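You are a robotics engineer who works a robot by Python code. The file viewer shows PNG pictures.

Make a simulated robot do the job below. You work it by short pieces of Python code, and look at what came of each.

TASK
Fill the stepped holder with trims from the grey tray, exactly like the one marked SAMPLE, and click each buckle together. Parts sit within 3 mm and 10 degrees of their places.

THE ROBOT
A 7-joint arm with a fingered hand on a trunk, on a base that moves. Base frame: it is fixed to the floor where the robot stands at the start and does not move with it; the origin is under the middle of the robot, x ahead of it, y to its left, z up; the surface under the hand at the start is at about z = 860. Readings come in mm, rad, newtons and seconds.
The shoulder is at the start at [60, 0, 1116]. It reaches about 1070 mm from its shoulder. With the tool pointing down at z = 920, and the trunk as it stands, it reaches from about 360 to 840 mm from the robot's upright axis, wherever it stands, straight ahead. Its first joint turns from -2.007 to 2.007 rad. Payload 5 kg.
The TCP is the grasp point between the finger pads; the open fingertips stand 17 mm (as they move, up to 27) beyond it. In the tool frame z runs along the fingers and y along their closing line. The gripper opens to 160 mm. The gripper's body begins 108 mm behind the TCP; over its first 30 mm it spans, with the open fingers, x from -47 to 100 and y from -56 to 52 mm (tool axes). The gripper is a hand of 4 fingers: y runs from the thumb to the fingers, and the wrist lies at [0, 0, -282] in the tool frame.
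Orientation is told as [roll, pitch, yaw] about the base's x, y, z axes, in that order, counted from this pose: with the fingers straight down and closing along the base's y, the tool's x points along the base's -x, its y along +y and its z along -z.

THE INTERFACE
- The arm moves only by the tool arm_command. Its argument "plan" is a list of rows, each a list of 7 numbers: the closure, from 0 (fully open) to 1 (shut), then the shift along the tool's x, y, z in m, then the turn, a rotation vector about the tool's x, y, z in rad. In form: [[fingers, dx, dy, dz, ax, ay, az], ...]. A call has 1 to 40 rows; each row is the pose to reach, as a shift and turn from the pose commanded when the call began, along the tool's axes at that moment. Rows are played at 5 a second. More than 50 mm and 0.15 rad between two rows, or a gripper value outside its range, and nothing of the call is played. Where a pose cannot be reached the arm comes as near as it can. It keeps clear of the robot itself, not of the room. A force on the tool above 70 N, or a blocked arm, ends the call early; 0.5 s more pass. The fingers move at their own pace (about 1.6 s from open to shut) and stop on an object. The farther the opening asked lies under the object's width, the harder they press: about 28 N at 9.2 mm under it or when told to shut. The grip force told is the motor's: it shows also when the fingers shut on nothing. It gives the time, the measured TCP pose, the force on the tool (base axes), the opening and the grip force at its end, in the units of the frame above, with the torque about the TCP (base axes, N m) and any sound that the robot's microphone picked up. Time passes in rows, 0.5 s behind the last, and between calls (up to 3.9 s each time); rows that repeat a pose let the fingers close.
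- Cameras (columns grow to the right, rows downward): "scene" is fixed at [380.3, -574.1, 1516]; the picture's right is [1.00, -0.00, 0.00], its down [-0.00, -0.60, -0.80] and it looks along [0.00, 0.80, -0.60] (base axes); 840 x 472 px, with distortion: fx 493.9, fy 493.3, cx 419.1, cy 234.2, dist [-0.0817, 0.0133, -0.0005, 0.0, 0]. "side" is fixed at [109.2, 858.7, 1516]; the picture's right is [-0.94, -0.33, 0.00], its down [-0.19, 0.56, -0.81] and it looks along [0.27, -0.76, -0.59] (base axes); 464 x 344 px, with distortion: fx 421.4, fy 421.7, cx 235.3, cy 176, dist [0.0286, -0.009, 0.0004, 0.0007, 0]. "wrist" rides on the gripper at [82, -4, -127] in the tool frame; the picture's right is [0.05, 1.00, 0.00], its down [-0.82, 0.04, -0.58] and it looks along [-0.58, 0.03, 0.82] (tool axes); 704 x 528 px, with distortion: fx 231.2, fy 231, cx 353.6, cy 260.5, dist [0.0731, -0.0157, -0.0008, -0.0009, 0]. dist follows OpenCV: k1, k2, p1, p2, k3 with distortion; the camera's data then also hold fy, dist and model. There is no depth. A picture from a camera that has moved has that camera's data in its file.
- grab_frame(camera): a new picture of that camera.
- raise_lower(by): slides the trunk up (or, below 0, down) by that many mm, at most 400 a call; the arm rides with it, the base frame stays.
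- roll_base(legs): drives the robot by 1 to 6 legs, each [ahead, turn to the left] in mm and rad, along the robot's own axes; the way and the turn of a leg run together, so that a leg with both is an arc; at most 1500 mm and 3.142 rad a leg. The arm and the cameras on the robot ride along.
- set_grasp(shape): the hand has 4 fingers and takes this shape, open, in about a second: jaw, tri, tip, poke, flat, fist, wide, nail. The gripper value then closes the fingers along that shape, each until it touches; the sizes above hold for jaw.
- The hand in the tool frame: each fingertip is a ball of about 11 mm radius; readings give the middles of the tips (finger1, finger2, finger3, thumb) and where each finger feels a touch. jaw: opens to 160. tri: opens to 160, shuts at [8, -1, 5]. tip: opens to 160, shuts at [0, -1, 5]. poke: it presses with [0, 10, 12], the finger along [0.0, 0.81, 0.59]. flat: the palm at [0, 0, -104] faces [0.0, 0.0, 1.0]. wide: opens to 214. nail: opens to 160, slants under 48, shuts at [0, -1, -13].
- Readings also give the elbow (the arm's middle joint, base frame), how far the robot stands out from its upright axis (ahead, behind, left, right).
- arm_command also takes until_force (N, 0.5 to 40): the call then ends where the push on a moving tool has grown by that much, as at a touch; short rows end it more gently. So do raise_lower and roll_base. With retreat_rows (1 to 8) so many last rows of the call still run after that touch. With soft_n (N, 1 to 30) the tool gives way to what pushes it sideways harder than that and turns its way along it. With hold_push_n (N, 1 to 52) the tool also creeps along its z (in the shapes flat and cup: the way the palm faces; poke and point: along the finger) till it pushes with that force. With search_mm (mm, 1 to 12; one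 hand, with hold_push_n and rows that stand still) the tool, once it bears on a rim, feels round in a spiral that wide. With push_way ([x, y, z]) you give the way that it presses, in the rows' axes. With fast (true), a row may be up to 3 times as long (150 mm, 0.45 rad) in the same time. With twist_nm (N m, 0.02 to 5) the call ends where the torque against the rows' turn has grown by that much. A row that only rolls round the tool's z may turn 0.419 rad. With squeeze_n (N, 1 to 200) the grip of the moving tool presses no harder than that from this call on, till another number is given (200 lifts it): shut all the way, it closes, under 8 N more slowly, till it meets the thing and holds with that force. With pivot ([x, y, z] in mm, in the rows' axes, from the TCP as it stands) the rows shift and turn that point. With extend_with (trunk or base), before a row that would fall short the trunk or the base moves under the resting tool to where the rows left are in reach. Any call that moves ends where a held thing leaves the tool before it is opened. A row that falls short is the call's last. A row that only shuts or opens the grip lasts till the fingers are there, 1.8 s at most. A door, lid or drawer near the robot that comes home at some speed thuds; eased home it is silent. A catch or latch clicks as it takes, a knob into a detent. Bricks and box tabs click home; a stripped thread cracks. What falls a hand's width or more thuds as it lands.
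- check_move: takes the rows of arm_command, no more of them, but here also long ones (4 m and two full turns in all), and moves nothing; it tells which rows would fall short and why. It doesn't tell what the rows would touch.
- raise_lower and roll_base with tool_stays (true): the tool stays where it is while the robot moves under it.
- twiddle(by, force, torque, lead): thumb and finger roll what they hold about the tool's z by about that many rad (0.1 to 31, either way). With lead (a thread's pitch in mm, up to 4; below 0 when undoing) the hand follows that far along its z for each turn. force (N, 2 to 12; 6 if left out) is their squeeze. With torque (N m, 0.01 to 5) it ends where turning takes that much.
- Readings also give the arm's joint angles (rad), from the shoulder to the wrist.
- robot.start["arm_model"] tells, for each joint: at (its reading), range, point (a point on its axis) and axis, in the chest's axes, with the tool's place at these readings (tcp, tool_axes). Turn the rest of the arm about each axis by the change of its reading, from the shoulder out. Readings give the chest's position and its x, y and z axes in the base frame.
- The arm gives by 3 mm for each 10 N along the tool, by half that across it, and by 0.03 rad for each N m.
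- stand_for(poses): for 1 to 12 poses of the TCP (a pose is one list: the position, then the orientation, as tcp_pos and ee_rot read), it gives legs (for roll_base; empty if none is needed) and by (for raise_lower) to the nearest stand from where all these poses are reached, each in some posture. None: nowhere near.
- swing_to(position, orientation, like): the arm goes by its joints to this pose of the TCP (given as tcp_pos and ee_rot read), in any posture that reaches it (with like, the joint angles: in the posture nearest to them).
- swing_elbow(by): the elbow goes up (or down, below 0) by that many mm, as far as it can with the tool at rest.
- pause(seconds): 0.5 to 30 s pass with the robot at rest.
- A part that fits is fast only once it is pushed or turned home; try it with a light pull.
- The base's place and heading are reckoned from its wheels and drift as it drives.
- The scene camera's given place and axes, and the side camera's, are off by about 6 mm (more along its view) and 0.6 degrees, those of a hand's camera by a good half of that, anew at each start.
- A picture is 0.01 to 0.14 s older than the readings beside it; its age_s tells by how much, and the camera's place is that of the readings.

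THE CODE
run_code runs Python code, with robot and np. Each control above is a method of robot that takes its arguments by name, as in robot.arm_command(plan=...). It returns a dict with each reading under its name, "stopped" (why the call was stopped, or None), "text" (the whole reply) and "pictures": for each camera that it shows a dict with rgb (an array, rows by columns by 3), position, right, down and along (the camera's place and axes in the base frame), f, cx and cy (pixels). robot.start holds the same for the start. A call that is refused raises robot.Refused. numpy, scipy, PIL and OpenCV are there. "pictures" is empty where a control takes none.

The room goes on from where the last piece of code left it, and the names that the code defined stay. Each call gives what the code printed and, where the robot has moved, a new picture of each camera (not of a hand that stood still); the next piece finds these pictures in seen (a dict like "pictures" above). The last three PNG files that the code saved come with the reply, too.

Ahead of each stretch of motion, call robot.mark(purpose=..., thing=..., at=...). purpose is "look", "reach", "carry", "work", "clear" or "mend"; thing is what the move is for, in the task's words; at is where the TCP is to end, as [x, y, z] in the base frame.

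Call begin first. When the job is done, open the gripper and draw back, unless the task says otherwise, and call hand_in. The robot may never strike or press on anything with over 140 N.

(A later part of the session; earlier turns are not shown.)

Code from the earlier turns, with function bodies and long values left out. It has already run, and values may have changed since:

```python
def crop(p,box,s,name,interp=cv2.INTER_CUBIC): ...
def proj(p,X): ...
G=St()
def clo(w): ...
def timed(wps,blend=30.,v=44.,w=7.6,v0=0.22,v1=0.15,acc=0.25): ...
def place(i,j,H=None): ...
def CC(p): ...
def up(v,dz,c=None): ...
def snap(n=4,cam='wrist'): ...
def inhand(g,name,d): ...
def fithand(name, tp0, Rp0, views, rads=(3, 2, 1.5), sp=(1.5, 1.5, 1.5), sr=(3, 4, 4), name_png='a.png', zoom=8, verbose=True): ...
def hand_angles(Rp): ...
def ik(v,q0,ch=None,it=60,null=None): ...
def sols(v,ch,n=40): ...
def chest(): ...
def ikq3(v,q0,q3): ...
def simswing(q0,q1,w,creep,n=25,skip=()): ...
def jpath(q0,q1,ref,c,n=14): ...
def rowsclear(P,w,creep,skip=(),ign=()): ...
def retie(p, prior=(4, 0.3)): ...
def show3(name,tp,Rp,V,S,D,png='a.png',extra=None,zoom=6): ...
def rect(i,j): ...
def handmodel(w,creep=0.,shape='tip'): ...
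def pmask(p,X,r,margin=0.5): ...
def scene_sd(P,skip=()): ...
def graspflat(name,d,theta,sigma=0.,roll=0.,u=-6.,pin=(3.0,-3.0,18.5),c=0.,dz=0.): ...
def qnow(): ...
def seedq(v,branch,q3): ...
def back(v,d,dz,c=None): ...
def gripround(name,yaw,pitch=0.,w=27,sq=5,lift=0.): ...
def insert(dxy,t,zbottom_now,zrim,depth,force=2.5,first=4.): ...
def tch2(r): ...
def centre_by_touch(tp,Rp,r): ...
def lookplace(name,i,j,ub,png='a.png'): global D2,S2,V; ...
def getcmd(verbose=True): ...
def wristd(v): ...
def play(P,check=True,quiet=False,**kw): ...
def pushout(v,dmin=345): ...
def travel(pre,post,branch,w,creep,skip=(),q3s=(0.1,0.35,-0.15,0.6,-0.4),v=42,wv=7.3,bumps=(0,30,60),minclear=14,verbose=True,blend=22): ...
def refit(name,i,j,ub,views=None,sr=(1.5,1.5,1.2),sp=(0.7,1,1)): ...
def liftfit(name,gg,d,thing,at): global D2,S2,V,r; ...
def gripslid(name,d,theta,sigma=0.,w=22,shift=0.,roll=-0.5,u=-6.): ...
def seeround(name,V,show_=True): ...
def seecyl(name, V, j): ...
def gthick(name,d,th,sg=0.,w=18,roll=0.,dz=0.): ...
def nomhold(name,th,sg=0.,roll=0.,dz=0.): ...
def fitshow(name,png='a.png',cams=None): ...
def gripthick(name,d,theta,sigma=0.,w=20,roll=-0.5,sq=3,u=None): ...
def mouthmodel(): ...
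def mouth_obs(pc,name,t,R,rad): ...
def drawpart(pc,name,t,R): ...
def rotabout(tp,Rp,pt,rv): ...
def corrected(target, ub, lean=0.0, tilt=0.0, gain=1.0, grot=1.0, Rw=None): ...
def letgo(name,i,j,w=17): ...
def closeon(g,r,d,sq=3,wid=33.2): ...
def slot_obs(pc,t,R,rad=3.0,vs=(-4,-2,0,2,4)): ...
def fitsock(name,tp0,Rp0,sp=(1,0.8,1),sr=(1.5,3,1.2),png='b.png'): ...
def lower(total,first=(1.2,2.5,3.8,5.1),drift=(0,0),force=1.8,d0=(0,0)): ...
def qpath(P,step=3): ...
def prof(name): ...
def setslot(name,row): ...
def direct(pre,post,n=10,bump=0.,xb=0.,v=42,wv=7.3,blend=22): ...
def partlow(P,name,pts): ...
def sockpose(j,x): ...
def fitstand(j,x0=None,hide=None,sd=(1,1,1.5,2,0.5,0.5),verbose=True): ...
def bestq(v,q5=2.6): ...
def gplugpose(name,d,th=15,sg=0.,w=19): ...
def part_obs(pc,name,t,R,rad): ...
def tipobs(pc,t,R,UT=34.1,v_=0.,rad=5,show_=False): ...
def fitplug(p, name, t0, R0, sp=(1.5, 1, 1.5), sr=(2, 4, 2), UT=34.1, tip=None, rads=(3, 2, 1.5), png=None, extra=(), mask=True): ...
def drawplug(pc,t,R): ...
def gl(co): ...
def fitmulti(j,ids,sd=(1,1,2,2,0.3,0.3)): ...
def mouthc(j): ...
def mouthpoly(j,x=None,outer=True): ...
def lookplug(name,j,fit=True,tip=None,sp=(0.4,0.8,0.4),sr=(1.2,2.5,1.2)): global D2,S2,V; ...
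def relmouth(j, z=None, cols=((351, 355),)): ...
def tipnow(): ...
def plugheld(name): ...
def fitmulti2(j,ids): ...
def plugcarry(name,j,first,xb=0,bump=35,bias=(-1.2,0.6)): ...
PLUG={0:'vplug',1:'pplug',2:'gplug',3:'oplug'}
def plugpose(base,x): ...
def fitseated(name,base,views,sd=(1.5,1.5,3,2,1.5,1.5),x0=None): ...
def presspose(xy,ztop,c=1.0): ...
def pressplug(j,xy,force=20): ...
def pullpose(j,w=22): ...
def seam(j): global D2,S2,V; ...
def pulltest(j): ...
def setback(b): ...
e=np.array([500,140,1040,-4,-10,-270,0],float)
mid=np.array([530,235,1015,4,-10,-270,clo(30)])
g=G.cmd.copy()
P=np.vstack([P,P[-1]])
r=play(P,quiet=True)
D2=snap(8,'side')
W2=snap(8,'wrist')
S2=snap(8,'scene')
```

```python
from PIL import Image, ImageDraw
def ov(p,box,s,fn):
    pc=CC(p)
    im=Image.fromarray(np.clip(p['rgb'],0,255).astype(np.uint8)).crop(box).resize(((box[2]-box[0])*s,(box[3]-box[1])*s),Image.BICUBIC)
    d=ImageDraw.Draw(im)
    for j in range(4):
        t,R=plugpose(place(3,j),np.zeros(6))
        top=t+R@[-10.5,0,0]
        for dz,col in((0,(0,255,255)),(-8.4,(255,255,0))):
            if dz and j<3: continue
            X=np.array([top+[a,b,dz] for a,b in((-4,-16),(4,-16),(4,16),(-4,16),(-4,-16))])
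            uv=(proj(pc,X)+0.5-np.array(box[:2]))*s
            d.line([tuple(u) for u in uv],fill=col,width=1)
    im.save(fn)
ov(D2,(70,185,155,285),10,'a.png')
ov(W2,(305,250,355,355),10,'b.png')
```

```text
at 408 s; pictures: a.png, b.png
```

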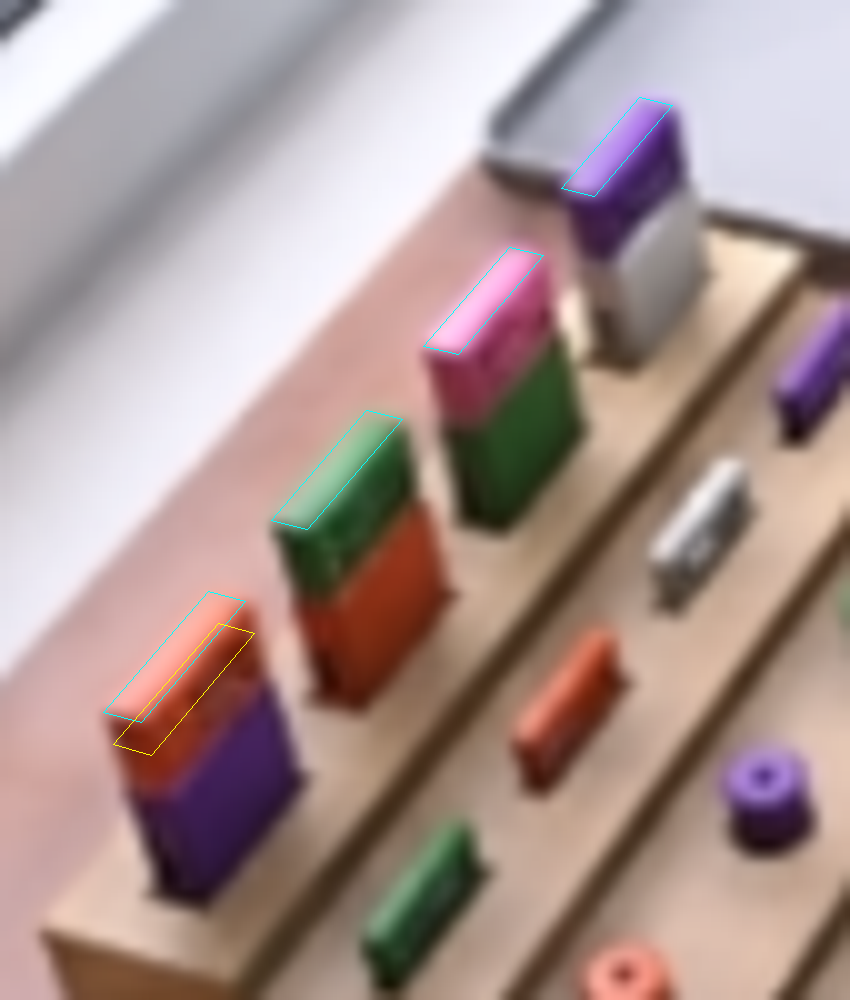

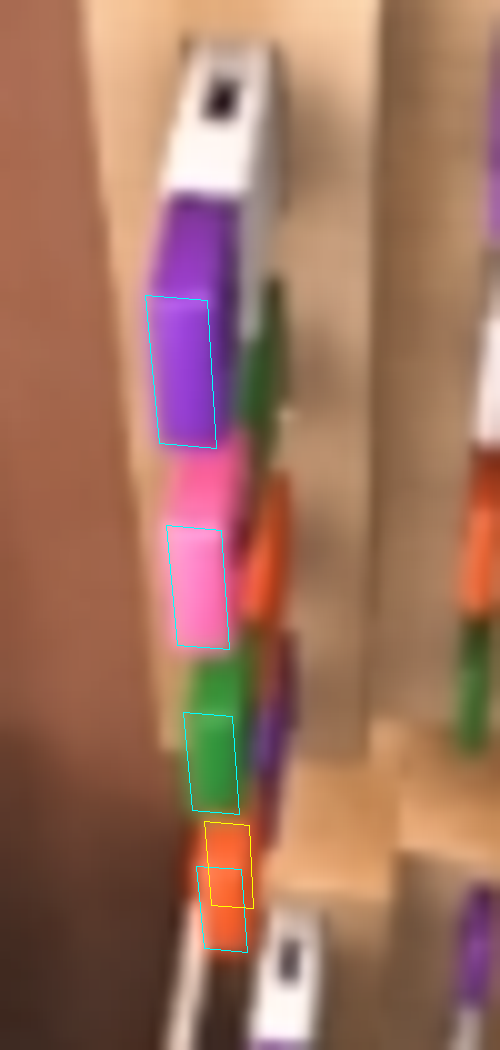

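Request:
hand_in()

```text
Handed in.
```

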